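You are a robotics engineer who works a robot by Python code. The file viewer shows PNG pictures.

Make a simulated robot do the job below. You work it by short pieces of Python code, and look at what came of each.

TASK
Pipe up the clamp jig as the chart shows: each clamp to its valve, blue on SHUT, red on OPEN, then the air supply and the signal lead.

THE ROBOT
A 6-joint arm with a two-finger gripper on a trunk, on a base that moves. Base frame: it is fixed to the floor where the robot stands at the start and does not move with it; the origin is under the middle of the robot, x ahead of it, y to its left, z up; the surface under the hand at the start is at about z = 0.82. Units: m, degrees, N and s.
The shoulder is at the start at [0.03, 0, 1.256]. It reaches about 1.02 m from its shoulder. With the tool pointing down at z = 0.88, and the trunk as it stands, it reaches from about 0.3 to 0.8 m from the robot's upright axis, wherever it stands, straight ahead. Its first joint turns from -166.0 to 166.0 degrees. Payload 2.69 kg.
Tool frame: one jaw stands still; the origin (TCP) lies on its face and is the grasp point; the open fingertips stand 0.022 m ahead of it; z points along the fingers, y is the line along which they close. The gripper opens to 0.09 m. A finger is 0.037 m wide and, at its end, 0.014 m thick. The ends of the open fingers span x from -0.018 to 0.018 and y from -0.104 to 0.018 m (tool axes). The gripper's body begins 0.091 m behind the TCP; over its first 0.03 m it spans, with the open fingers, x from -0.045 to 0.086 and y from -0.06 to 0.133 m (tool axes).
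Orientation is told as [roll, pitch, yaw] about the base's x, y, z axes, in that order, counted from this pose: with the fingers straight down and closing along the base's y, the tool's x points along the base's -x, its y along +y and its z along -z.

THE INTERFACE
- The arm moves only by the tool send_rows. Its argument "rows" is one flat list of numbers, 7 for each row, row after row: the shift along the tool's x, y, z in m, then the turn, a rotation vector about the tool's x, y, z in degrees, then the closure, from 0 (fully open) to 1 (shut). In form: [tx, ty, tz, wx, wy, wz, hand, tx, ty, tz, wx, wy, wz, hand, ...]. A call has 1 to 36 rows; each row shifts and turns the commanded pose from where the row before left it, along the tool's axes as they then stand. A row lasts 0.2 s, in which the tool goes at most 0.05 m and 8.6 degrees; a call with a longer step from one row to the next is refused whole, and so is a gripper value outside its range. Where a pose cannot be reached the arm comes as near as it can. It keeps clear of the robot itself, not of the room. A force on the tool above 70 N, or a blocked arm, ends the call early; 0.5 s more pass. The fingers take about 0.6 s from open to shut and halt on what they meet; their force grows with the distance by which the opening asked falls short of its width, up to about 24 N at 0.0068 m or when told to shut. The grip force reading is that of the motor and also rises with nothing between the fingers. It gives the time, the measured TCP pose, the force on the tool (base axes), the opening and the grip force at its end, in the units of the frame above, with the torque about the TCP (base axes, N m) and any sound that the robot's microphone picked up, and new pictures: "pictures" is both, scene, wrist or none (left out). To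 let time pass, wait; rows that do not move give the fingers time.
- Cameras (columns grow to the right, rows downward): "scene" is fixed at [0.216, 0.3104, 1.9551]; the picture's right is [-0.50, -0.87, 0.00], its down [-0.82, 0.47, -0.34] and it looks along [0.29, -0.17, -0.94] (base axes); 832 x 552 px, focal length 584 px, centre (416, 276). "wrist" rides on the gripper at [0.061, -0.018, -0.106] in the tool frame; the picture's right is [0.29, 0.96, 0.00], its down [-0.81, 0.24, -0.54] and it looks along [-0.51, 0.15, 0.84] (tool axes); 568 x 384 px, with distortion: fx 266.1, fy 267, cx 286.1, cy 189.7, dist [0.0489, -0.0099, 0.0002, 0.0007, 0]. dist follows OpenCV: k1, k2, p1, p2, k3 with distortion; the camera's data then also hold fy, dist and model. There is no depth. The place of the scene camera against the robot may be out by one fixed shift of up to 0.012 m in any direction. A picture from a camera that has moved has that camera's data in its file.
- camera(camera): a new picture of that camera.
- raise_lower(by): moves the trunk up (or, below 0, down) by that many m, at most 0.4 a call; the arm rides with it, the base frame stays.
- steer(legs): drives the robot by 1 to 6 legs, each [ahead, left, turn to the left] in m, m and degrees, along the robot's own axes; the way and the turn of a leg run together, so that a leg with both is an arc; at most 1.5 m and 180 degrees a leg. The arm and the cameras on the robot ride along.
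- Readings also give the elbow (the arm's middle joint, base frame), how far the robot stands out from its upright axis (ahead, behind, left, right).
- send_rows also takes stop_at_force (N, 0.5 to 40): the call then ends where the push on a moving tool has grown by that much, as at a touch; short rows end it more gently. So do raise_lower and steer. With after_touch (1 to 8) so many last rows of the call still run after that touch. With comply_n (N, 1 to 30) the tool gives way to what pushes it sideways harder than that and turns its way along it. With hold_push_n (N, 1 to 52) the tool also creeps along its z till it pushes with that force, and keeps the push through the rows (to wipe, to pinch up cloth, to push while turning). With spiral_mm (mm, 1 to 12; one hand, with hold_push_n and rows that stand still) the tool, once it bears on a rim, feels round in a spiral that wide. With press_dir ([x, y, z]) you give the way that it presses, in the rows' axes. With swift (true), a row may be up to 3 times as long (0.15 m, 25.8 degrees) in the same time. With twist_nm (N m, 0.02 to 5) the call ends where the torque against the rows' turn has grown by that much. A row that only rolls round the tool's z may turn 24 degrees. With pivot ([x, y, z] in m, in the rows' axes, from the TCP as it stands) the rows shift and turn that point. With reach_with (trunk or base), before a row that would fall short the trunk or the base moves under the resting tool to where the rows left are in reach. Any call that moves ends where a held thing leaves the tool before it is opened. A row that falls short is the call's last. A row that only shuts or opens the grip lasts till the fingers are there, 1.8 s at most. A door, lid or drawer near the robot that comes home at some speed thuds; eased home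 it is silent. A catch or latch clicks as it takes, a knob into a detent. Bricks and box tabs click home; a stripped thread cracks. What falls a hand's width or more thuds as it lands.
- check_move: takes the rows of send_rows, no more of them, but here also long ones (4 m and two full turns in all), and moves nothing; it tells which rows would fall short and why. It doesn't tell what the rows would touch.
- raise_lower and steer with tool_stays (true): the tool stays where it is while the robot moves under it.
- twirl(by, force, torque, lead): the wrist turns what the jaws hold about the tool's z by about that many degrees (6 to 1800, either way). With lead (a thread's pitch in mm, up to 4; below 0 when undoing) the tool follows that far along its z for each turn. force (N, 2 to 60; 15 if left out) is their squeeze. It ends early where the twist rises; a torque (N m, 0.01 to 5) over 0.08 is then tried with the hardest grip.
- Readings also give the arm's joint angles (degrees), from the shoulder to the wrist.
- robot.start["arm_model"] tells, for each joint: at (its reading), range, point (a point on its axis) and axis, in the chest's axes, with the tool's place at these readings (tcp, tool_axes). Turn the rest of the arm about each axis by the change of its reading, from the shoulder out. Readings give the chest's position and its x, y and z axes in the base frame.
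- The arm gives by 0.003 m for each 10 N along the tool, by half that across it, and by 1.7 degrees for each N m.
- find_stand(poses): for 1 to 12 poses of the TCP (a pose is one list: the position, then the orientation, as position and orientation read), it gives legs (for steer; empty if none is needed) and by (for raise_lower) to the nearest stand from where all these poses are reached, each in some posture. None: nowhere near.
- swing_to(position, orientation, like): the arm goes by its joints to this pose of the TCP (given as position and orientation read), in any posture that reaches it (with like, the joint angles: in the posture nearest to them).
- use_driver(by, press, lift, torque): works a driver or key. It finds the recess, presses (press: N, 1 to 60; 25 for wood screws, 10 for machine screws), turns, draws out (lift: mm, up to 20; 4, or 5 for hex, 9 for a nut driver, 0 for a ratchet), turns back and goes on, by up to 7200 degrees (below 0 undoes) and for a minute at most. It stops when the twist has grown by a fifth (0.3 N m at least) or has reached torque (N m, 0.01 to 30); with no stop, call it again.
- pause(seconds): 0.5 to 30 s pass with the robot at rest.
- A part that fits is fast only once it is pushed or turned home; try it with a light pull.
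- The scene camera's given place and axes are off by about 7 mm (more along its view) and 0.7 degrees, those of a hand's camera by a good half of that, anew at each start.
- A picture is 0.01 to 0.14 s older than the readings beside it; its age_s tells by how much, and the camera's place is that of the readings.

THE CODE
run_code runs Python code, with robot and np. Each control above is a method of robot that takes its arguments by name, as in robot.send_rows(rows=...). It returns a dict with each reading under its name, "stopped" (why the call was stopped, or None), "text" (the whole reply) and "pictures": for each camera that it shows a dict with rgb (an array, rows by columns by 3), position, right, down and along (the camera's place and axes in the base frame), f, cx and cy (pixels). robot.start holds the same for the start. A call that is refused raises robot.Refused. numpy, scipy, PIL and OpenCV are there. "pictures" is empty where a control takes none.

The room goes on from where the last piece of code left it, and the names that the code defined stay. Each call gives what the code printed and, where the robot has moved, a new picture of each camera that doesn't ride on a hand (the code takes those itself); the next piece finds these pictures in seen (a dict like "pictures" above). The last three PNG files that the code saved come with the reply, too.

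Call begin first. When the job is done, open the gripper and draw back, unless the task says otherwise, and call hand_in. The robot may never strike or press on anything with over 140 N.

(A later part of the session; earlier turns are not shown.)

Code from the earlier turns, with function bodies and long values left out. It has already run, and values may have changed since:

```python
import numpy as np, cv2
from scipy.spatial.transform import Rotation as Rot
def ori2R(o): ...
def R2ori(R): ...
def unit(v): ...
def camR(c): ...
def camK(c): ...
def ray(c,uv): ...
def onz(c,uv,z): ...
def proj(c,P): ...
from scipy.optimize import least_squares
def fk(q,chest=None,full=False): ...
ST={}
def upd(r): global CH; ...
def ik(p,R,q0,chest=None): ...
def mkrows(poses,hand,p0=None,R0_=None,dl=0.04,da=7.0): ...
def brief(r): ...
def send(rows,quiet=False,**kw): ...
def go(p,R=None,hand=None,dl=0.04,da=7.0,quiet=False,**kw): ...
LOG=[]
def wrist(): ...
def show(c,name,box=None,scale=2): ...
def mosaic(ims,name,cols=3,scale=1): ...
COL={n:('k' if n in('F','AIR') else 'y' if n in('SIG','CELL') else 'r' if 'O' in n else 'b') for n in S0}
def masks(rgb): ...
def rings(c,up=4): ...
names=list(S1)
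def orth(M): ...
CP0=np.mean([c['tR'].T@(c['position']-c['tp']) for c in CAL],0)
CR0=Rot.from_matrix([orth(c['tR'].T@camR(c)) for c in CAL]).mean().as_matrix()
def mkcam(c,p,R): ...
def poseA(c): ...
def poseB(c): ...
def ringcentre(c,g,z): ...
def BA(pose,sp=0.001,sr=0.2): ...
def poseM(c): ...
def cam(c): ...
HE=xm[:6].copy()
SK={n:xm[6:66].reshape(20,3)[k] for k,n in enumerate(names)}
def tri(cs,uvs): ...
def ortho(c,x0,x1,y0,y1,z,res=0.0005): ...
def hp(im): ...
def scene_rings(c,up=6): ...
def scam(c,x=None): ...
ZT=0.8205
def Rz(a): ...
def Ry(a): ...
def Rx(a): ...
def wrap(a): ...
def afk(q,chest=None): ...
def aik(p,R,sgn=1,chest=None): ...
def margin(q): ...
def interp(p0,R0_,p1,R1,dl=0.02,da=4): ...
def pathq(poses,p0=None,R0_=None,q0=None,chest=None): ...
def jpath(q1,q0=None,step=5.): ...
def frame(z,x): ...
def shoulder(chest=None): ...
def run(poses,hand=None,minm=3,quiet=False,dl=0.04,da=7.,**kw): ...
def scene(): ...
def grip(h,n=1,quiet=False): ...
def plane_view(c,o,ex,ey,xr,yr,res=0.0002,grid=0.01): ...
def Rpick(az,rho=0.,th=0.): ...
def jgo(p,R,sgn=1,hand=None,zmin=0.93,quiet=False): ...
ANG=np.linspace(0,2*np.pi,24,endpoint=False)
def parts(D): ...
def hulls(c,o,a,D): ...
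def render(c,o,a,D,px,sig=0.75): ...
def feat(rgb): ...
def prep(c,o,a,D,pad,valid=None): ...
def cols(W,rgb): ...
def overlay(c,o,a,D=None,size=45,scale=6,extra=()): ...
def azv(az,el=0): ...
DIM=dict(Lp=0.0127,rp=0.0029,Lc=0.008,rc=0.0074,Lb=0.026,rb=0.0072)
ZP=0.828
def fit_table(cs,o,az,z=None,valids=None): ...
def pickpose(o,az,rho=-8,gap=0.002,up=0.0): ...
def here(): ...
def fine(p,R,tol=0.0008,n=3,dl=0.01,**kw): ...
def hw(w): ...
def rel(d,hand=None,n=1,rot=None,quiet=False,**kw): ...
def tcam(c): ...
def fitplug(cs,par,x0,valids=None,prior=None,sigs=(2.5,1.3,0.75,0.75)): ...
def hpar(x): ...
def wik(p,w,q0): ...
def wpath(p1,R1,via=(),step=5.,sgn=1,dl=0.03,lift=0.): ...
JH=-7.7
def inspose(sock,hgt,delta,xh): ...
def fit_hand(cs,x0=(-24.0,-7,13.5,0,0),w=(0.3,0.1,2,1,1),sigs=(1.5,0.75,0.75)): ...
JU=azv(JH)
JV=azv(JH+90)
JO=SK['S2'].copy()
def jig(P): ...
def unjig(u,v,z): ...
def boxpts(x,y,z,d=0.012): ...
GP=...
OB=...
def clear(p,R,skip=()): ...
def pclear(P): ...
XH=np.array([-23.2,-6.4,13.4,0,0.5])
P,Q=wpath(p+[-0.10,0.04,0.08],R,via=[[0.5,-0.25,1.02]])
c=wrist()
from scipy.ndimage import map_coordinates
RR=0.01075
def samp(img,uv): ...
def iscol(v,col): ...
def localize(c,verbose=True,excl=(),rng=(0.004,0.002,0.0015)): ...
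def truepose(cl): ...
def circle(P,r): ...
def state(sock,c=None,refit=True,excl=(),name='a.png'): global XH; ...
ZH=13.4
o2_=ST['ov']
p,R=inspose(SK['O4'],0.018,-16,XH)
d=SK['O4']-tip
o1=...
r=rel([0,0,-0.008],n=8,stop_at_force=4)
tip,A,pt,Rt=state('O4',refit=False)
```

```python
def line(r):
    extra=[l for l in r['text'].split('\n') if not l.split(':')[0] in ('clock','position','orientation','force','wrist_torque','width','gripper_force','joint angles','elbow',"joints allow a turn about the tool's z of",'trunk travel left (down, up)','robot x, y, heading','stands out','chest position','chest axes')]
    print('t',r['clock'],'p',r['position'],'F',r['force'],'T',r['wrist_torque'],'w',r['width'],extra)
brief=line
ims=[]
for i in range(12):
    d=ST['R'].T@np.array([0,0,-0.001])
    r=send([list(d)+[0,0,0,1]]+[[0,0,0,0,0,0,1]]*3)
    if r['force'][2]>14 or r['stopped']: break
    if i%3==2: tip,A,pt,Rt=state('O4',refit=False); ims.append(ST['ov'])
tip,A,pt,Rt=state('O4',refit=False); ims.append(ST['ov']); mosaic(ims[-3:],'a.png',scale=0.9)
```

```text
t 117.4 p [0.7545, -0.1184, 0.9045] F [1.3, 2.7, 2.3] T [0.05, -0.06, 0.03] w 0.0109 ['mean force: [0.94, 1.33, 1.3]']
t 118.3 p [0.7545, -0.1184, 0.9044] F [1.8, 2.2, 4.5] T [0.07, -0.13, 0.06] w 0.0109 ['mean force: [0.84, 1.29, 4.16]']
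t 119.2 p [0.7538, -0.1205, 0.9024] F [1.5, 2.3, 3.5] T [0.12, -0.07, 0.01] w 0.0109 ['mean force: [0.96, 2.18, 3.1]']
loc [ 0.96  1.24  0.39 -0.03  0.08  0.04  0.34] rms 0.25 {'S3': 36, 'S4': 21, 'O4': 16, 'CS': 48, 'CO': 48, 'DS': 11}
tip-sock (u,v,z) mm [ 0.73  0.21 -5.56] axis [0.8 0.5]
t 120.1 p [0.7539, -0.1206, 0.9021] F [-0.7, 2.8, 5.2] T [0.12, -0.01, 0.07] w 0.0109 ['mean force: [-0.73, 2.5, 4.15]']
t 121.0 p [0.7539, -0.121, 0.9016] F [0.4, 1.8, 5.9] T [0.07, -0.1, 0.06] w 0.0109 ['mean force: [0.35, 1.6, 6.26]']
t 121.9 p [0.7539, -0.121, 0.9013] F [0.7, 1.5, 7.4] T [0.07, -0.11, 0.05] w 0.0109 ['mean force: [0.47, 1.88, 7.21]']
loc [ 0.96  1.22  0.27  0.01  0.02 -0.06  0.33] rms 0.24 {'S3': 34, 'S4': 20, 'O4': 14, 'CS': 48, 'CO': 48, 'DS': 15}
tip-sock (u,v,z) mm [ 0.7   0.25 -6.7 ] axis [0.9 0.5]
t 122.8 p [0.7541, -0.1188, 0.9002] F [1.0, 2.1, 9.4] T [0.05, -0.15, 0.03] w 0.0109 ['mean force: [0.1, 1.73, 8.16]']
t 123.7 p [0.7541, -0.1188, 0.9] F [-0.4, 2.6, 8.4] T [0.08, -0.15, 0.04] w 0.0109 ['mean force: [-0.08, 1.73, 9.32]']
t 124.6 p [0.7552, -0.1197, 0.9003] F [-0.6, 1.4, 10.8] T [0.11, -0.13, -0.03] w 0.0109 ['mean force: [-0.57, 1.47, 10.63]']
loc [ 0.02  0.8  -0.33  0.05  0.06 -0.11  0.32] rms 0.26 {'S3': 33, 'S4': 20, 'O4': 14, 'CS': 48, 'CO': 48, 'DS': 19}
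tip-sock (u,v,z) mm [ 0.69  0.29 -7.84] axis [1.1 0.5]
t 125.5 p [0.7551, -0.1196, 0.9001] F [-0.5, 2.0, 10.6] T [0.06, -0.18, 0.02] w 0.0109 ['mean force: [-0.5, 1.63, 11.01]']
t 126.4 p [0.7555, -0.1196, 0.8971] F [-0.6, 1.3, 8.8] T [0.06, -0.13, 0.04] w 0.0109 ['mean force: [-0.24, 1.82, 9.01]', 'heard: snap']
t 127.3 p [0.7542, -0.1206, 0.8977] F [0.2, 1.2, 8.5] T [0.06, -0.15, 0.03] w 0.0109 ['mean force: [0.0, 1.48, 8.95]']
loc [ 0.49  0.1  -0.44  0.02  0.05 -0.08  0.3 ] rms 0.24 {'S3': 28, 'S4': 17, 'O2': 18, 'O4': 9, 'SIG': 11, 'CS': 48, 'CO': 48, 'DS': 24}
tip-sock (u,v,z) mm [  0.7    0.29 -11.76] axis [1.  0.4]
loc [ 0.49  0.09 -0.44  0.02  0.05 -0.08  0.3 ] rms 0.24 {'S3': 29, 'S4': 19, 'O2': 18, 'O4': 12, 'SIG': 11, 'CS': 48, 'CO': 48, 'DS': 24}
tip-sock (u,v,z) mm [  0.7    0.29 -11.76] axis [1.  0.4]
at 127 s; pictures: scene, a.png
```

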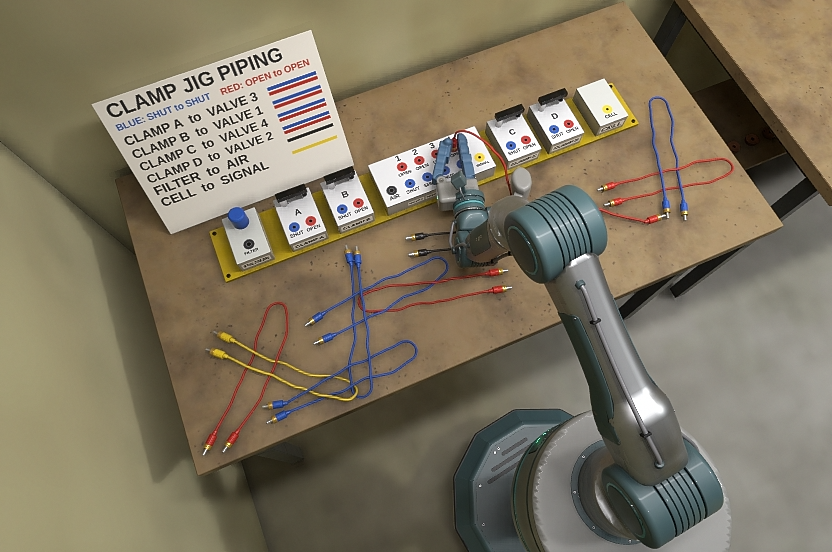

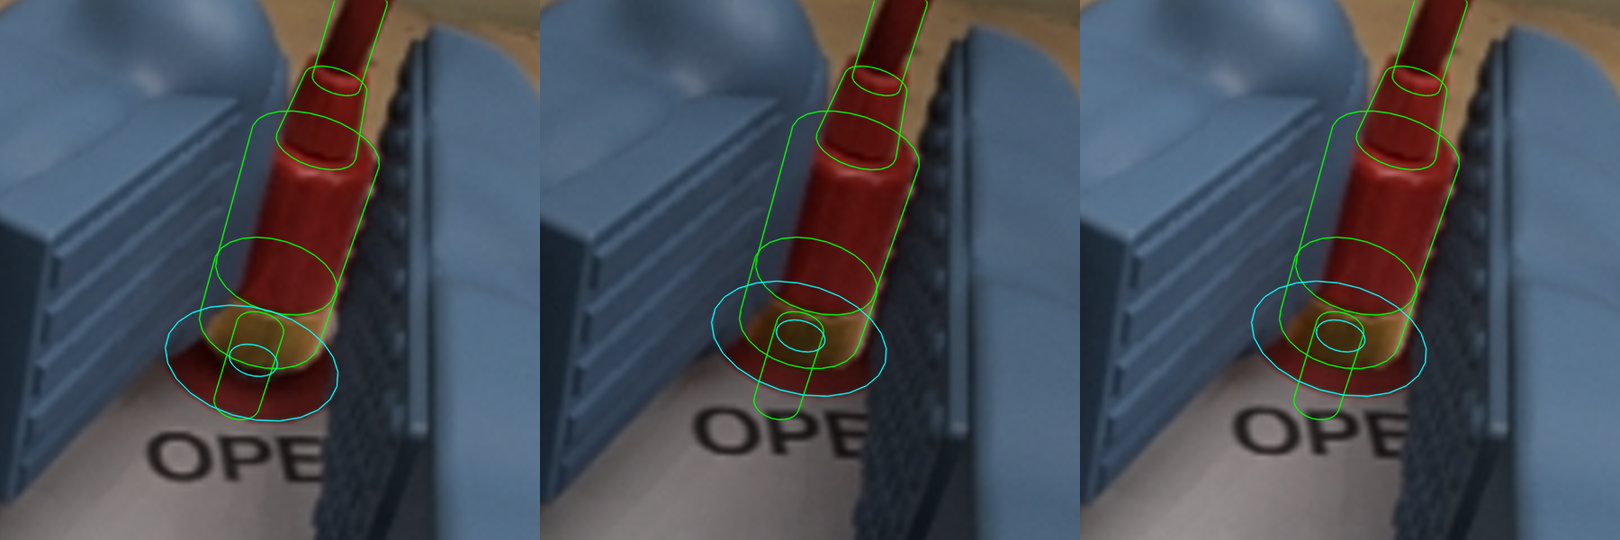

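```python
def stepz(dz,hold=3):
    d=ST['R'].T@np.array([0,0,dz])
    r=send([list(d)+[0,0,0,ST['hand']]]+[[0,0,0,0,0,0,ST['hand']]]*hold)
    return r
print([k for k in ST['r']])
for i in range(6):
    r=stepz(-0.001)
    if r['mean force'][2]>16: break
tip,A,pt,Rt=state('O4',refit=False); o1=ST['ov']
for i in range(14):
    r=stepz(0.001)
    if r['mean force'][2]<-3: break
tip,A,pt,Rt=state('O4',refit=False); mosaic([o1,ST['ov']],'a.png',cols=2,scale=0.9)
```

```text
['stopped', 'text', 'clock', 'position', 'orientation', 'force', 'mean force', 'wrist_torque', 'width', 'gripper_force', 'joint angles', 'elbow', "joints allow a turn about the tool's z of", 'trunk travel left (down, up)', 'robot x, y, heading', 'stands out', 'chest position', 'chest axes', 'pictures']
t 128.2 p [0.7541, -0.1187, 0.8953] F [-0.4, 2.7, 9.4] T [0.09, -0.12, 0.05] w 0.0109 ['mean force: [-0.29, 1.43, 9.42]']
t 129.1 p [0.7541, -0.1187, 0.8953] F [-1.4, 1.5, 11.7] T [0.04, -0.13, 0.01] w 0.0109 ['mean force: [-0.71, 1.94, 10.56]']
t 130.0 p [0.754, -0.1187, 0.8953] F [-0.8, 1.3, 13.1] T [0.03, -0.14, 0.0] w 0.0109 ['mean force: [-1.14, 1.41, 12.55]']
t 130.9 p [0.754, -0.1187, 0.8952] F [-2.3, 2.2, 15.0] T [0.04, -0.16, 0.01] w 0.0109 ['mean force: [-2.02, 1.89, 14.16]']
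t 131.8 p [0.754, -0.1187, 0.8952] F [-4.1, 2.4, 16.9] T [0.06, -0.15, 0.02] w 0.0109 ['mean force: [-4.51, 2.33, 16.76]']
loc [ 0.95 -0.16  0.07 -0.02  0.12 -0.07  0.29] rms 0.23 {'S3': 28, 'S4': 19, 'O2': 18, 'O4': 11, 'SIG': 13, 'CS': 48, 'CO': 48, 'DS': 26}
tip-sock (u,v,z) mm [  0.75   0.31 -12.29] axis [1.5 0.4]
t 132.7 p [0.754, -0.1187, 0.8952] F [-3.3, 1.5, 14.8] T [0.09, -0.2, 0.05] w 0.0109 ['mean force: [-4.54, 2.65, 15.39]']
t 133.6 p [0.7541, -0.1187, 0.8952] F [-4.0, 2.6, 12.9] T [0.05, -0.16, 0.03] w 0.0109 ['mean force: [-3.89, 2.82, 13.09]']
t 134.5 p [0.7541, -0.1187, 0.8952] F [-0.4, 2.0, 10.1] T [0.05, -0.16, 0.05] w 0.0109 ['mean force: [-0.9, 1.45, 10.68]']
t 135.4 p [0.7541, -0.1187, 0.8953] F [-0.6, 1.8, 8.4] T [0.05, -0.17, 0.04] w 0.0109 ['mean force: [-0.37, 1.23, 8.26]']
t 136.3 p [0.7541, -0.1187, 0.8953] F [-0.2, 2.2, 5.9] T [0.06, -0.19, 0.04] w 0.0109 ['mean force: [0.3, 2.09, 6.62]']
t 137.2 p [0.7542, -0.1187, 0.8953] F [-2.0, 2.5, 6.7] T [0.07, -0.12, 0.06] w 0.0109 ['mean force: [-1.85, 2.79, 6.75]']
t 138.1 p [0.7542, -0.1187, 0.8954] F [-1.3, 2.4, 4.8] T [0.08, -0.1, 0.07] w 0.0109 ['mean force: [-1.77, 2.57, 5.31]']
t 139.0 p [0.7543, -0.1187, 0.8954] F [-1.0, 2.8, 3.4] T [0.11, -0.11, 0.05] w 0.0109 ['mean force: [-1.71, 2.34, 3.36]']
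t 139.9 p [0.7543, -0.1187, 0.8955] F [1.6, 2.0, -1.8] T [0.05, -0.09, 0.04] w 0.0109 ['mean force: [1.66, 2.12, -1.89]']
t 140.8 p [0.7543, -0.1187, 0.8955] F [3.4, 1.5, -4.7] T [0.07, -0.08, 0.05] w 0.0109 ['mean force: [2.93, 2.18, -4.16]']
loc [ 0.58 -0.34  0.28 -0.01  0.04 -0.03  0.3 ] rms 0.23 {'S3': 29, 'S4': 19, 'O2': 18, 'O4': 11, 'SIG': 11, 'CS': 48, 'CO': 48, 'DS': 26}
tip-sock (u,v,z) mm [  0.44   0.32 -12.26] axis [0.5 0.4]
at 141 s; pictures: scene, a.png
```

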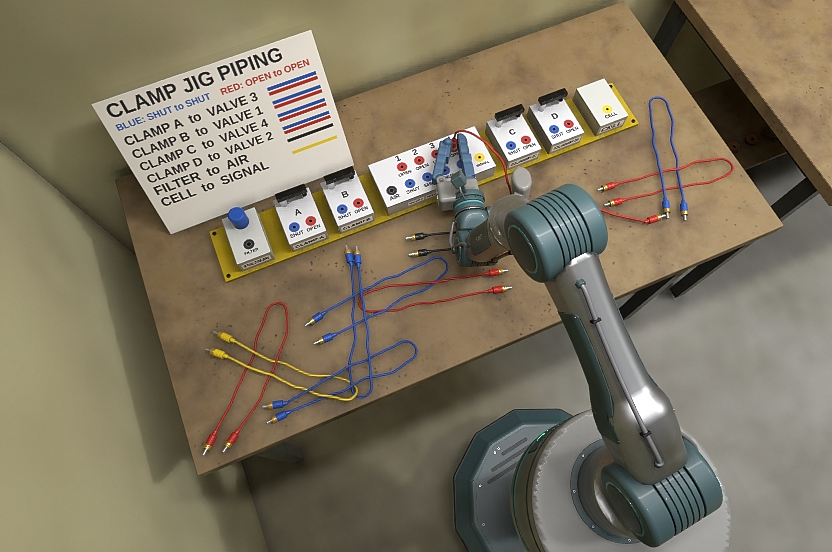

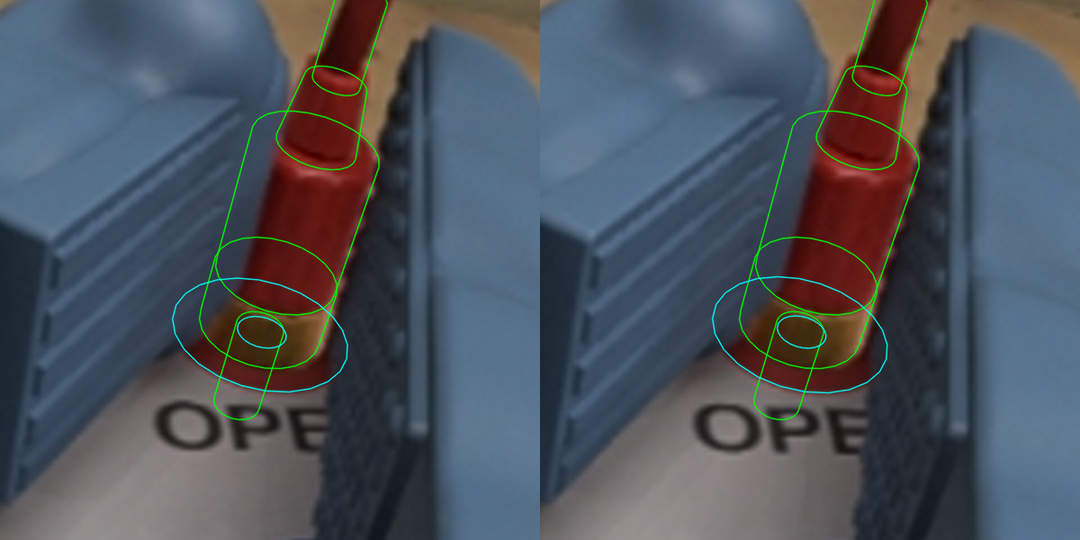

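```python
stepz(-0.0015)
grip(hw(0.021),2)
h=ST['hand']
send([[0,0.001,0,0,0,0,h]]+[[0,0,-0.005,0,0,0,h]]*4,stop_at_force=6)
c=wrist()
send([[0.004,0,-0.008,0,0,0,h]]*6,stop_at_force=6)
c2=wrist()
rel([-0.02,0.0,0.10],n=5)
c3=wrist(); mosaic([c,c2,c3],'a.png')
```

```text
t 141.7 p [0.7542, -0.1187, 0.8955] F [1.6, 2.3, -0.9] T [0.06, -0.08, 0.05] w 0.0109 ['mean force: [2.14, 1.89, -0.09]']
t 142.7 p [0.7535, -0.1214, 0.8961] F [-0.4, 0.7, -0.9] T [0.02, 0.0, 0.03] w 0.0206 ['mean force: [0.5, 0.7, 0.08]']
t 144.1 p [0.7353, -0.1122, 0.8994] F [-0.1, 0.2, 0.3] T [-0.03, 0.02, 0.01] w 0.0206 []
t 146.9 p [0.6924, -0.0924, 0.9215] F [-0.3, 0.7, -0.2] T [0.02, 0.01, 0.02] w 0.0206 []
t 148.3 p [0.6733, -0.0915, 1.0217] F [-0.8, 0.0, -0.7] T [0.05, 0.0, 0.04] w 0.0206 []
at 148 s; pictures: scene, a.png
```

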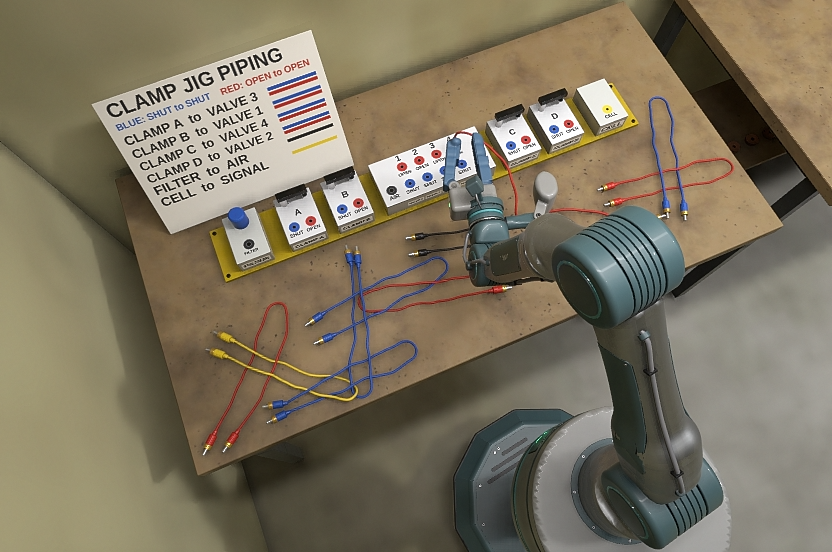

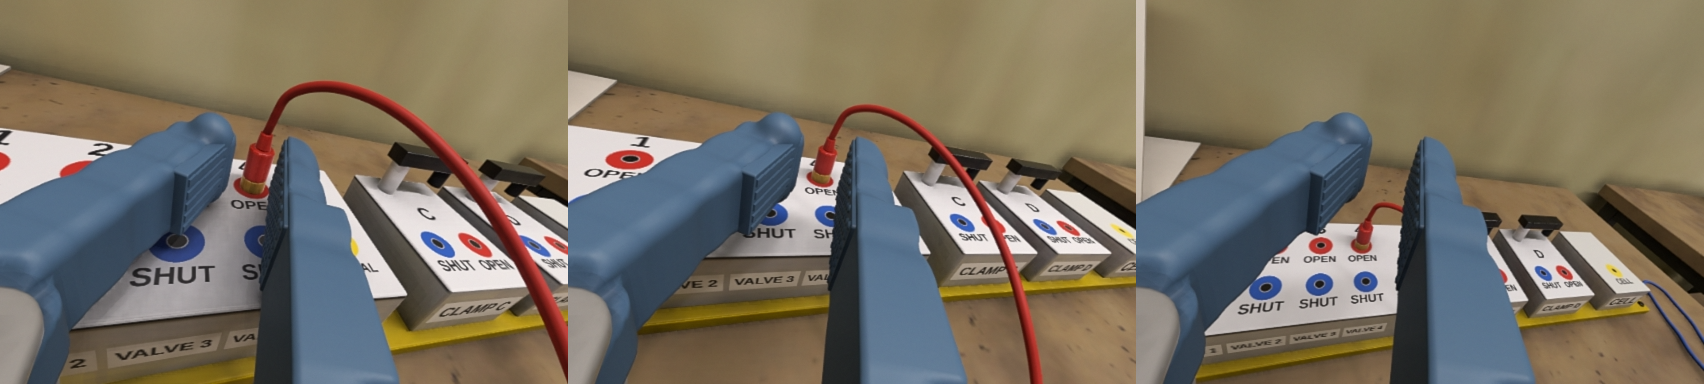

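```python
def wgo(p,R,via=(),hand=None,lift=0.,minc=0.03,quiet=False,da=6):
    P,Q=wpath(np.array(p,float),R,via=via,lift=lift); cl=pclear(P)
    if cl[0]<minc: raise RuntimeError(f'clearance {cl}')
    return run(P,hand=hand,quiet=quiet,da=da,minm=1.5)
def topview(c=None,x=(0.25,0.95),y=(-0.70,0.68),name='top.png',res=0.001,z=ZP,scale=1.0):
    c=c or scene()
    im=ortho(c,x[0],x[1],y[0],y[1],z,res)
    for g in np.arange(np.ceil(x[0]/0.05),x[1]/0.05)*0.05:
        r_=int(round((x[1]-g)/res)); cv2.putText(im,f'{g:.2f}',(2,r_+4),0,0.4,(255,255,255),1)
        for h in np.arange(np.ceil(y[0]/0.05),y[1]/0.05)*0.05:
            c_=int(round((y[1]-h)/res)); cv2.drawMarker(im,(c_,r_),(0,255,0),cv2.MARKER_CROSS,5,1)
    for h in np.arange(np.ceil(y[0]/0.05),y[1]/0.05)*0.05: cv2.putText(im,f'{h:.2f}',(int(round((y[1]-h)/res))-16,im.shape[0]-4),0,0.4,(255,255,255),1)
    if name: show(im,name,scale=scale)
    return im
wgo([0.42,-0.40,1.0],Rpick(-95),via=[[0.55,-0.15,1.06]],hand=hw(0.04))
c=wrist(); show(c,'a.png',scale=1.5)
```

```text
t 160.4 p [0.4192, -0.402, 1.0003] F [0.8, 0.6, 0.6] T [0.0, 0.01, 0.02] w 0.0397 []
at 160 s; pictures: scene, a.png
```

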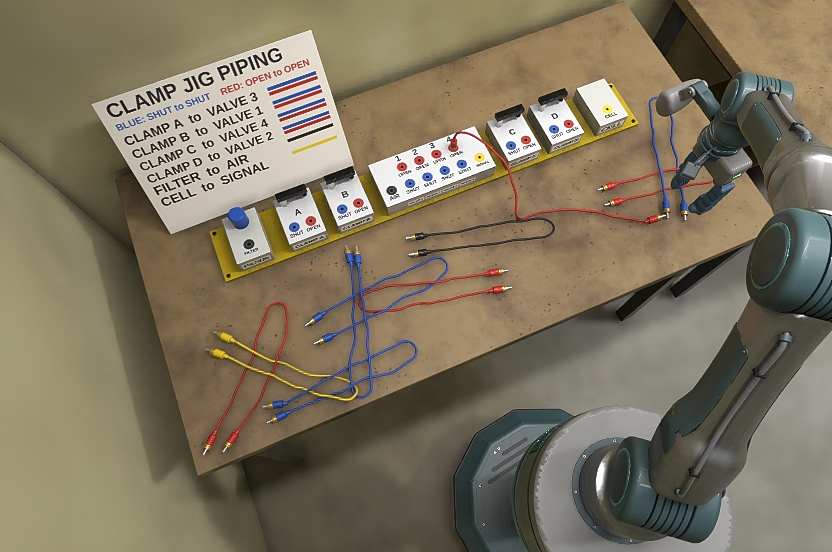

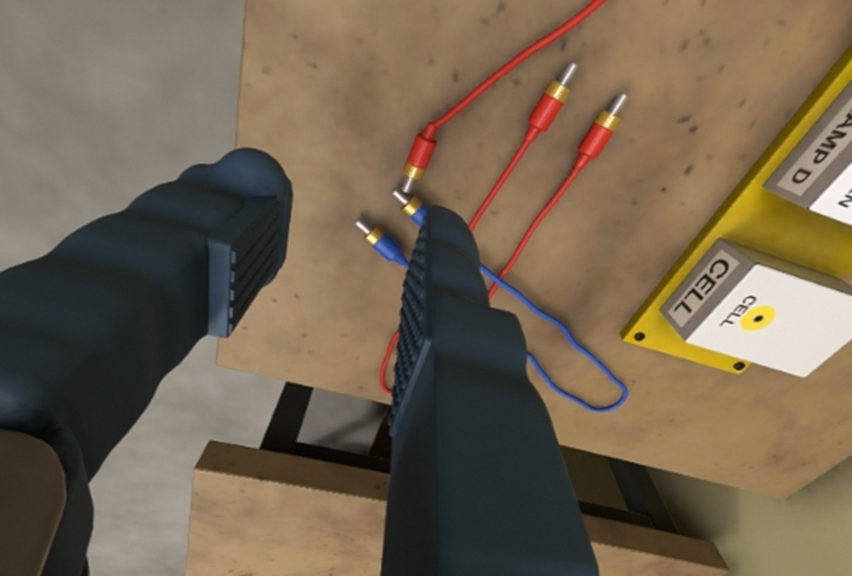

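```python
def classmaps(im):
    f=im.astype(np.float32)+2; R,G,B=f[...,0],f[...,1],f[...,2]
    sg=lambda x:1/(1+np.exp(-np.clip(x,-30,30)))
    m=dict(r=sg((R/G-1.9)*6), b=sg((B/R-1.5)*6)*sg((B-75)/6), y=sg((G/B-2.3)*4)*sg((G/R-0.76)*40), k=sg((62-f.max(2))/5)*sg((1.15-B/R)*15))
    m['g']=sg((R/B-2.15)*5)*sg((G/R-0.62)*40)
    return m
def find_plugs(c,xy,col,rad=0.03,azr=None,n=3):
    res=0.0007; W=rad+0.035
    x1,y1=xy[0]+W,xy[1]+W
    im=ortho(c,xy[0]-W,x1,xy[1]-W,y1,ZP+0.002,res); m=classmaps(im)
    k=np.arange(-48,49)*res; DX,DY=np.meshgrid(-k,-k,indexing='ij'); best=np.full(im.shape[:2],-9.); baz=np.zeros(im.shape[:2])
    for az in (np.arange(-180,180,6) if azr is None else np.arange(azr[0],azr[1]+1,4)):
        a=azv(az); s=DX*a[0]+DY*a[1]; t=np.abs(-DX*a[1]+DY*a[0])
        nz=lambda M:M.astype(np.float32)/M.sum()
        Kb=nz((s<-0.009)&(s>-0.025)&(t<0.006))-0.5*nz((s<-0.009)&(s>-0.025)&(t>0.009)&(t<0.012))-0.4*nz((s>0.002)&(s<0.012)&(t<0.006))-0.3*nz((s<-0.028)&(s>-0.033)&(t>0.0055)&(t<0.008))
        Kg=nz((s<-0.001)&(s>-0.007)&(t<0.006))-0.5*nz((s>0.002)&(s<0.01)&(t<0.006))
        S=cv2.filter2D(m[col],-1,Kb,borderType=cv2.BORDER_CONSTANT)+cv2.filter2D(m['g'],-1,Kg,borderType=cv2.BORDER_CONSTANT)
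        baz[S>best]=az; best=np.maximum(best,S)
    I,J=np.indices(best.shape); X=x1-I*res; Y=y1-J*res; best[np.hypot(X-xy[0],Y-xy[1])>rad]=-9; out=[]
    for _ in range(n):
        i,j=np.unravel_index(best.argmax(),best.shape)
        if best[i,j]<0.6: break
        out.append((np.array([X[i,j],Y[i,j],ZP]),float(baz[i,j]),round(float(best[i,j]),2))); best[np.hypot(X-X[i,j],Y-Y[i,j])<0.012]=-9
    return out
def fingermask(w):
    # project a generous model of both fingers at opening w
    tc=tcam(LOG[-1]); M=np.zeros((384,568),np.uint8)
    for G in [boxpts((-.0175,.0175),(-0.0005,.02),(-.07,.0225),1),np.r_[boxpts((-.022,.022),(-w-.026,-w),(0,.019),1),boxpts((-.018,.018),(-.065,-.035),(-.07,-.06),1)]]:
        cv2.fillConvexPoly(M,cv2.convexHull(np.clip(proj(tc,G),-2000,2000).astype(np.int32)),1)
    return M==0
def locate(xy,col,azr=None,rad=0.02,c=None):
    c=c or wrist(); C=cam(c); f=find_plugs(C,xy,col,rad,azr)
    if not f: show(c,'a.png'); raise RuntimeError('no plug found')
    o,az,s=min(f,key=lambda t:np.linalg.norm(t[0][:2]-xy[:2])/0.02-t[2])
    o,az,cost=fit_table([C],o,az,valids=[fingermask(ST['r']['width'])])
    print('plug',o,round(az,1),'score',s,'cost',round(cost,2)); ST['ov']=overlay(C,o,azv(az),size=60,scale=5)
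    return o,az
RHO=-8
def hover(o,az,col,w=0.022):
    p,R=pickpose(o,az,RHO,gap=0.004,up=0.03)
    if np.linalg.norm(ST['p'][:2]-p[:2])>0.02 or Rot.from_matrix(ST['R'].T@R).magnitude()>0.3:
        wgo(p+[0,0,0.05],R,hand=hw(w),quiet=True,minc=0.012)
    run([(p,R)],hand=hw(w),quiet=True,dl=0.02)
    return locate(o,col,(az-32,az+32),0.014)
def descend(o,az,gap=0.002):
    pm,Rm=poseM(LOG[-1]); p,R=pickpose(o,az,RHO,gap=gap,up=0.016)
    send(mkrows([(p,R)],ST['hand'],p0=pm,R0_=Rm,dl=0.007,da=4),quiet=True)
    c=wrist(); pm,Rm=poseM(c); C=cam(c)
    o,az,cost=fit_table([C],o,az,valids=[fingermask(ST['r']['width'])])
    p,R=pickpose(o,az,RHO,gap=gap,up=0.0); e=p-pm; print('err before descent',(e*1000).round(1))
    if np.linalg.norm(e[:2])>0.0007: rel([e[0],e[1],0],quiet=True)
    r=rel([0,0,e[2]-0.007],n=int(-(e[2]-0.007)/0.0015),stop_at_force=3,quiet=True)
    print('touch height mm',round((ST['p'][2]-p[2])*1000,1))
    return ST['p'][2]-p[2]
def grasp(col):
    global XH,ZH
    rel([0,0,0.0008],quiet=True); grip(1.0,2)
    rel([0,0,0.025],n=4,quiet=True); c=wrist()
    XH,cost=fit_hand([c]); ZH=XH[2]; print('hand',XH.round(2),round(cost,2),'w',ST['r']['width'])
    ST['ov']=overlay(tcam(c),*hpar(XH),size=60,scale=5)
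o,az=locate(onz(cam(c),(410/1.5,176/1.5),ZP),'r',c=c); o1=ST['ov']
o,az=hover(o,az,'r'); mosaic([o1,ST['ov']],'a.png',cols=2,scale=0.8)
```

```text
plug [ 0.4187 -0.4241  0.828 ] -101.8 score 1.64 cost 0.14
plug [ 0.4187 -0.4237  0.828 ] -101.7 score 1.55 cost 0.32
at 162 s; pictures: scene, a.png
```

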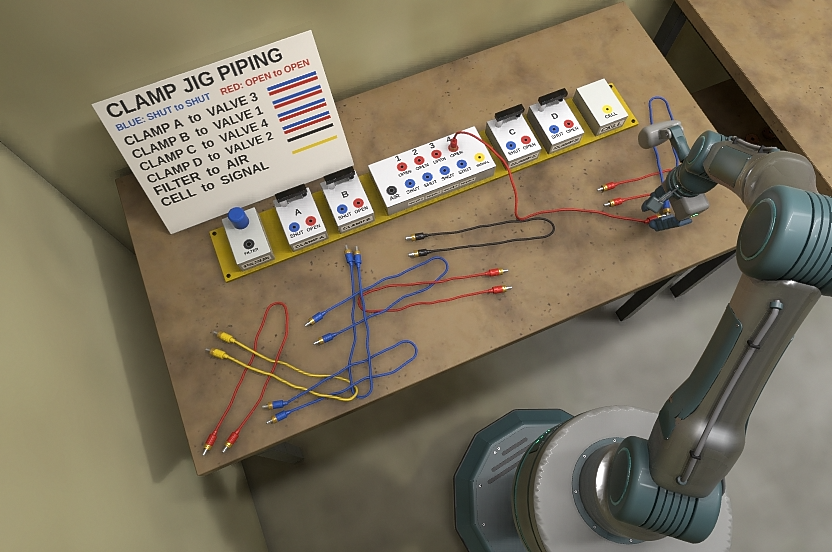

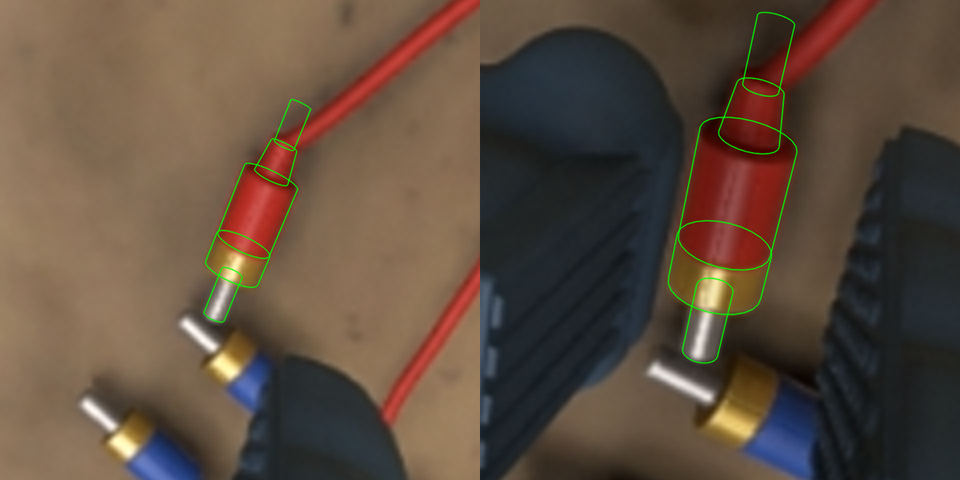

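```python
e=descend(o,az)
if abs(e)<0.002:
    grasp('r'); show(ST['ov'],'a.png',scale=0.8)
    for dl in (0,3,6):
        p,R=inspose(SK['CO'],0.0,dl,XH); print(dl,aik(p,R).round(0),clear(p,R,['fing']))
```

```text
err before descent [  0.3   1.  -15.3]
t 167.8 p [0.4311, -0.4014, 0.8425] F [-0.1, 1.8, 2.0] T [-0.01, 0.01, -0.02] w 0.0213 ["stopped in row 13: the force on the tool changed by as much as was asked; the commanded pose now lies on the row's line, as far along as the tool got"]
touch height mm 0.2
t 169.4 p [0.4321, -0.4007, 0.8432] F [-0.4, -0.6, -0.5] T [0.01, -0.02, -0.01] w 0.0112 ['mean force: [0.12, 0.13, 0.01]']
hand [-25.37  -6.09  12.98   0.45   0.66] 0.54 w 0.0112
0 [ 29.  55.   0. 111. 158.  76.   6.] (np.float64(0.0309), ('body', 'table'))
3 [ 30.  55.   0. 110. 154.  76.   7.] (np.float64(0.0309), ('body', 'table'))
6 [ 31.  56.   0. 109. 149.  76.   8.] (np.float64(0.0309), ('body', 'table'))
at 171 s; pictures: scene, a.png
```

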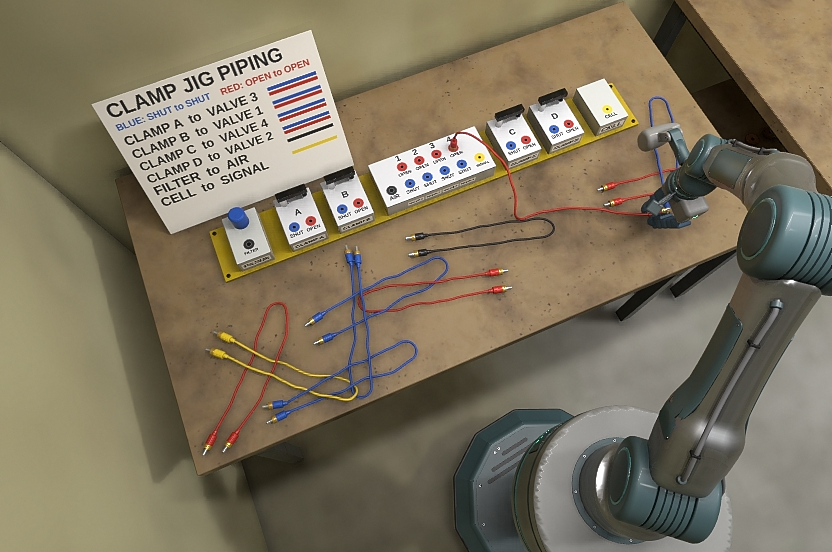

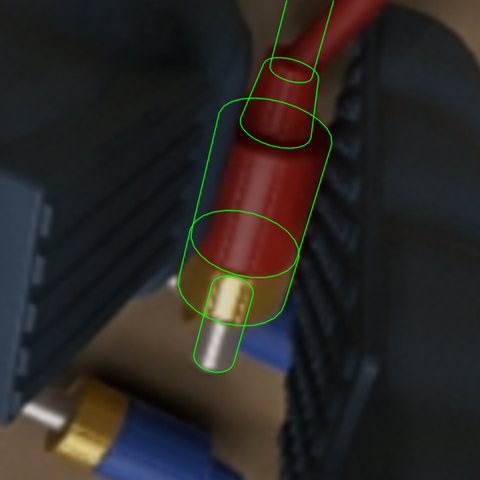

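```python
run([(ST['p']+[0.05,0.05,0.10],ST['R'])],quiet=True)
p,R=inspose(SK['CO'],0.0,6,XH)
wgo(unjig(-0.04,-0.20,0.33),R,via=[[0.56,-0.30,1.10]])
c=wrist(); show(c,'a.png',scale=1.2)
```

```text
t 178.1 p [0.6715, -0.2228, 1.2004] F [-0.4, -0.3, -1.1] T [-0.01, -0.01, -0.02] w 0.0112 []
at 179 s; pictures: scene, a.png
```

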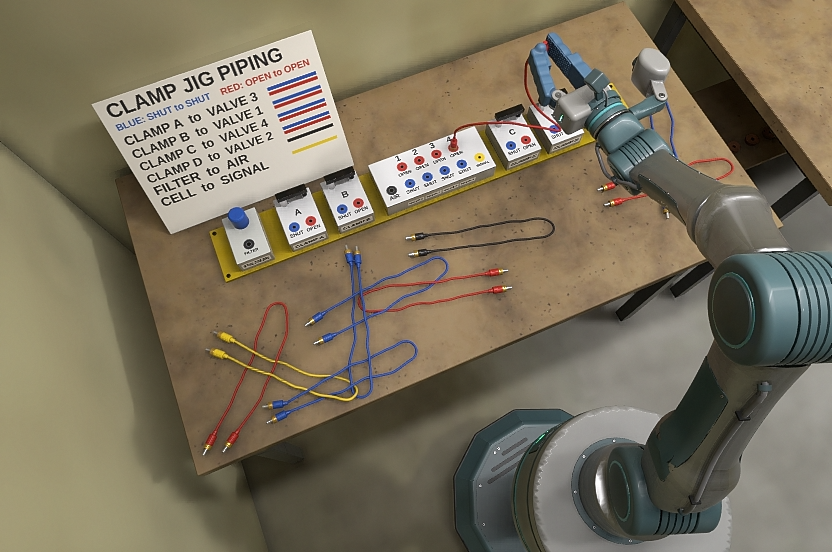

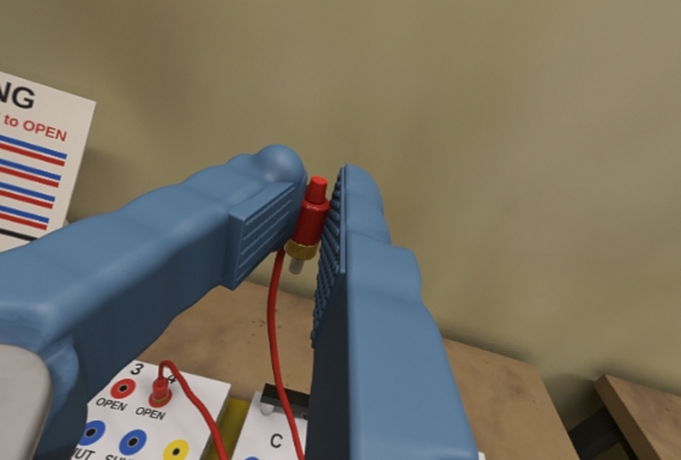

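```python
P=[(unjig(0.05,-0.17,0.34),R),(unjig(0.18,-0.16,0.32),R)]
print(pathq(P)[1],pathq(P)[0][-1].round(0))
run(P,dl=0.02); s1=scene()
run([(unjig(0.18,-0.18,0.13),R)],dl=0.02); s2=scene()
c=wrist(); show(c,'a.png',scale=1.2)
mosaic([s['rgb'][0:250,350:700] for s in (s1,s2)],'b.png',cols=2,scale=2)
```

```text
16.04981325542306 [ 18.  42.   0.  74. 145.  30.  31.]
t 181.5 p [0.8926, -0.2179, 1.193] F [0.3, 0.6, 0.3] T [-0.01, 0.01, 0.0] w 0.0112 []
t 184.2 p [0.8915, -0.2373, 1.0024] F [0.8, 0.3, 1.1] T [-0.01, 0.03, -0.01] w 0.0112 []
at 184 s; pictures: scene, a.png, b.png
```

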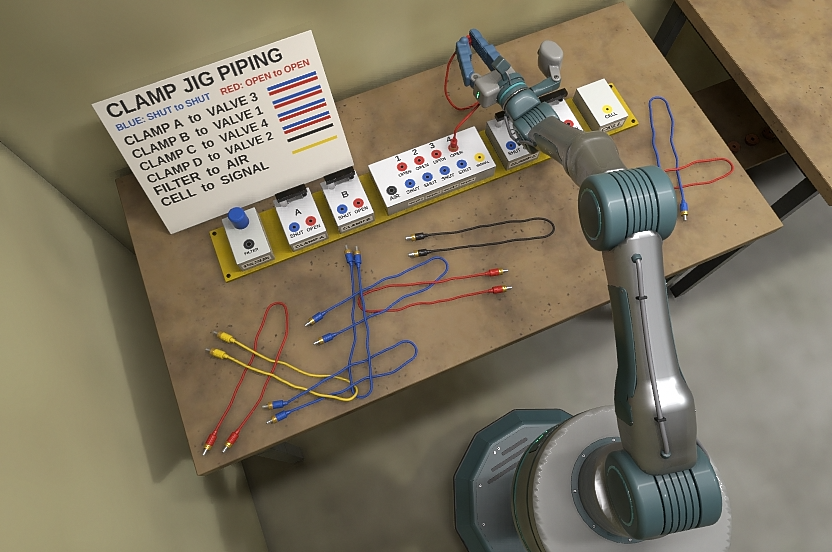

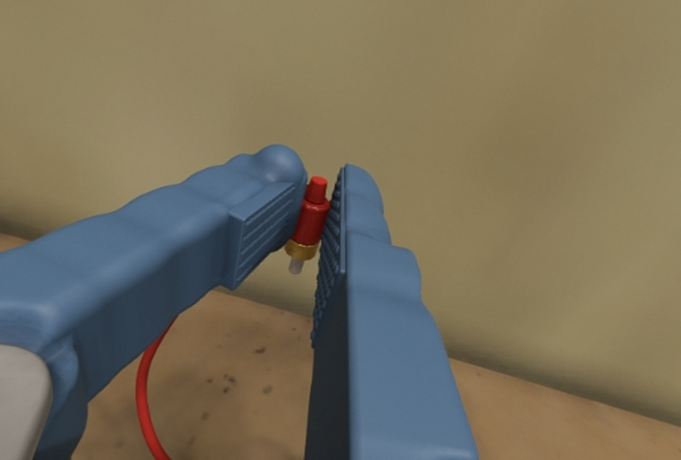

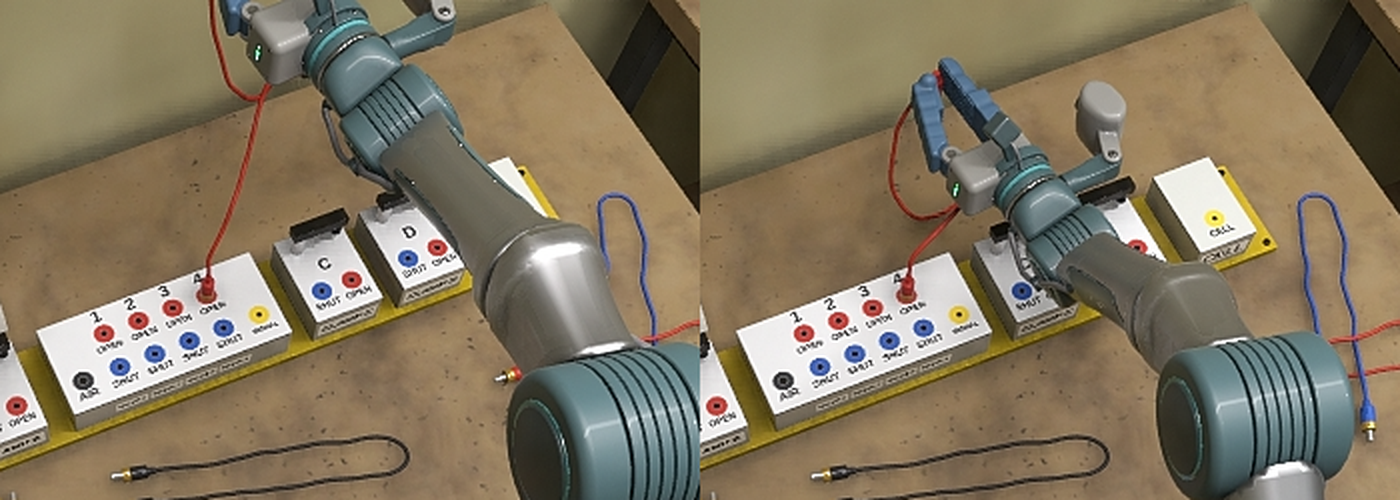

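```python
import io,contextlib
def silent(f,*a,**k):
    with contextlib.redirect_stdout(io.StringIO()): return f(*a,**k)
def off(tip,sock): return ((jig(tip)-jig(SK[sock]))*1000)
DONE=['O4']
def approach(sock,delta,h0=0.05):
    p,R=inspose(SK[sock],h0,delta,XH); run([(p,R)],dl=0.015,quiet=True)
    tip,A,pt,Rt=silent(state,sock)
    p,R=inspose(SK[sock],0.020,delta,XH)
    send(mkrows([(p,R)],1.0,p0=pt,R0_=Rt,dl=0.008),quiet=True,stop_at_force=4)
    tip,A,pt,Rt=state(sock)
    return tip
def align(sock,tip,hz=0.003,tol=0.55):
    for i in range(5):
        d=SK[sock]+[0,0,hz]+0.0003*JU+0.0002*JV-tip
        if i>0 and np.linalg.norm(d[:2])*1000<tol and abs(d[2])<0.002: break
        if i>0 and abs(d[2])<0.0015: d[2]=0
        rel(d*(1 if i==0 else 0.9),n=2,quiet=True); tip,A,pt,Rt=silent(state,sock); print('align',off(tip,sock).round(2),XH.round(1),ST['r']['force'])
    return tip
def depth(sock):
    tip,A,pt,Rt=silent(state,sock,refit=False); return off(tip,sock)
def push(sock,fmax=16):
    snap=False
    r=rel([0,0,-0.008],n=8,stop_at_force=6,quiet=True); d=depth(sock); print('entered',d.round(2),r['force'])
    if d[2]>-1.5:
        r=silent(stepz,-0.002); d=depth(sock); print('entered',d.round(2),r['mean force'])
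        if d[2]>-1.5: return False
    L=[]
    for i in range(16):
        r=silent(stepz,-0.002 if not L or L[-1]<12 else -0.0012,2); L.append(r['mean force'][2])
        if 'heard' in r['text']: snap=True; print([l for l in r['text'].split('\n') if 'heard' in l],'at step',i)
        if r['stopped']: print(r['stopped']); break
        if L[-1]>(fmax if snap else fmax+6): break
    d=depth(sock); print('forces',L,'depth',d.round(2),'lateral F',r['mean force'][:2]); z0=d[2]
    if not snap: return False
    L=[]
    for i in range(14):
        r=silent(stepz,0.002 if not L or L[-1]>4 else 0.001,2); L.append(r['mean force'][2])
        if 'heard' in r['text']: print(r['text'])
        if L[-1]<-2.5: break
    d=depth(sock); print('pull',L,'depth',d.round(2))
    silent(stepz,-0.001,1)
    return abs(d[2]-z0)<0.6 and L[-1]<-2.5
def release(w=0.021,back=0.048):
    grip(hw(w),2,quiet=True); h=ST['hand']
    r=send([[0,0.001,0,0,0,0,h]]+[[0,0,-0.005,0,0,0,h]]*4,stop_at_force=6,quiet=True)
    c=wrist()
    if not r['stopped']: r=send([[0.003,0,-0.008,0,0,0,h]]*int(back/0.008),stop_at_force=5,quiet=True)
    return c,wrist()
p,R=inspose(SK['CO'],0.10,3,XH)
run([(p,R)],dl=0.015)
tip=approach('CO',3); tip=align('CO',tip)
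mosaic([LOG[-1]],'b.png',cols=1,scale=1.5); show(ST['ov'],'a.png',scale=0.8)
```

```text
t 187.5 p [0.692, -0.2688, 0.9958] F [0.0, -0.3, 0.7] T [0.0, 0.01, -0.01] w 0.0112 []
loc [-0.42  0.72  0.63  0.05  0.04 -0.02  0.27] rms 0.29 {'O4': 24, 'SIG': 32, 'CO': 38, 'DS': 19, 'DO': 48, 'CELL': 38}
hand [-24.96  -6.54  12.77  -0.34  -0.1 ] 0.22
tip-sock (u,v,z) mm [0.63 1.39 8.67] axis [-0.3  0.5]
align [-0.28 -0.37  3.73] [-25.   -6.6  12.8  -0.2   0.1] [0.4, -0.3, -0.4]
align [ 1.35 -0.13  3.1 ] [-25.3  -6.5  13.4  -0.1   0.5] [1.0, -0.3, 0.6]
align [-1.28 -0.01  3.98] [-24.2  -6.6  12.2  -0.    1.2] [0.8, 0.5, -0.7]
align [ 0.86 -0.02  3.66] [-25.   -6.5  12.9  -0.    0.4] [0.4, -0.2, -0.6]
align [0.37 1.   3.57] [-25.1  -6.5  13.1  -0.3   0.2] [0.1, 0.0, 1.7]
at 194 s; pictures: scene, b.png, a.png
```

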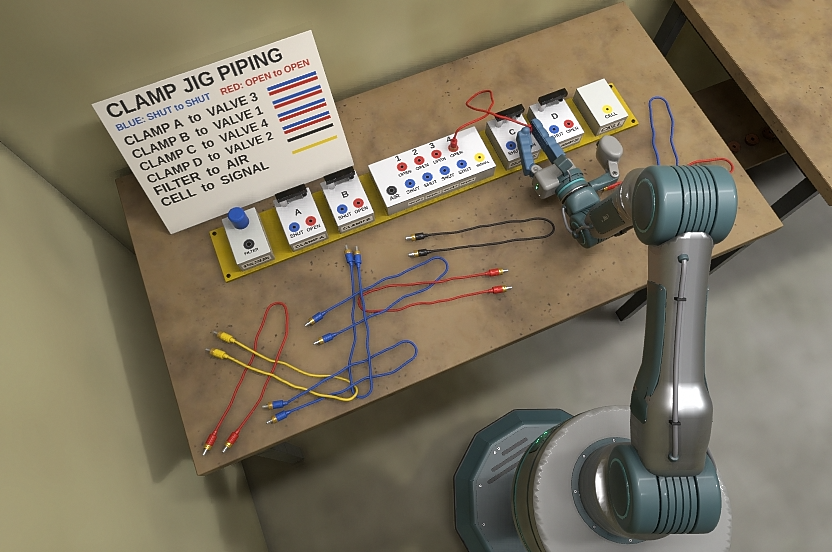

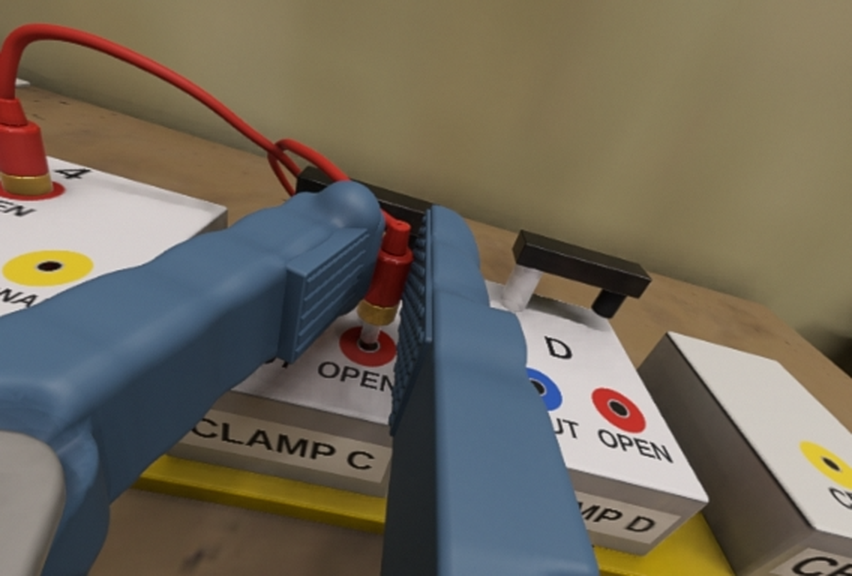

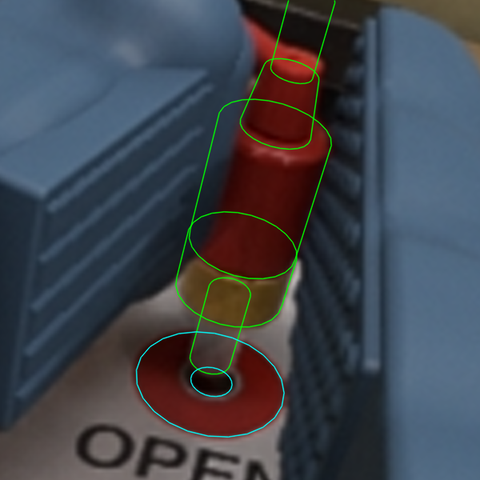

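```python
def align(sock,tip,hz=0.003,tol=0.6):
    global XH
    Xs=[XH]
    for i in range(5):
        d=SK[sock]+[0,0,hz]+0.0003*JU+0.0001*JV-tip
        if np.linalg.norm(d[:2])*1000<tol and abs(d[2])<0.002: break
        if abs(d[2])<0.002: d[2]=0
        rel(d*(0.9 if d[2] else 0.55),n=2,quiet=True); c=wrist()
        if i<2:
            Xs.append(fit_hand([c],x0=(XH[0],XH[1],ZH,0,0))[0]); XH=np.mean(Xs,0)
        tip,A,pt,Rt=silent(state,sock,c,refit=False); print('align',off(tip,sock).round(2),XH.round(1),ST['r']['force'])
    return tip
tip=align('CO',tip)
ok=push('CO'); print(ok); o1=ST['ov']; show(o1,'a.png',scale=0.8)
if ok:
    cs=release(); mosaic(cs,'b.png',cols=2)
```

```text
align [0.66 0.69 2.94] [-25.1  -6.5  13.1  -0.2   0.5] [0.7, -0.3, -0.7]
align [0.74 0.56 2.91] [-25.1  -6.5  13.2  -0.2   0.6] [-0.1, -0.4, 0.8]
align [0.76 0.59 2.94] [-25.1  -6.5  13.2  -0.2   0.6] [0.8, 0.0, -0.3]
align [-0.59 -0.5   3.24] [-25.1  -6.5  13.2  -0.2   0.6] [-0.4, 0.1, -0.8]
align [ 0.   -0.03  2.51] [-25.1  -6.5  13.2  -0.2   0.6] [0.0, -0.2, 0.1]
entered [ 0.55  0.35 -3.16] [-0.6, 1.4, 4.5]
['heard: snap'] at step 3
forces [4.22, 6.86, 10.6, 9.64, 8.88, 13.6, 15.66, 17.42] depth [  0.44   0.38 -11.78] lateral F [-3.17, 2.43]
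pull [14.14, 9.59, 5.29, 0.66, -3.63] depth [  0.23   0.39 -11.67]
True
at 213 s; pictures: scene, a.png, b.png
```

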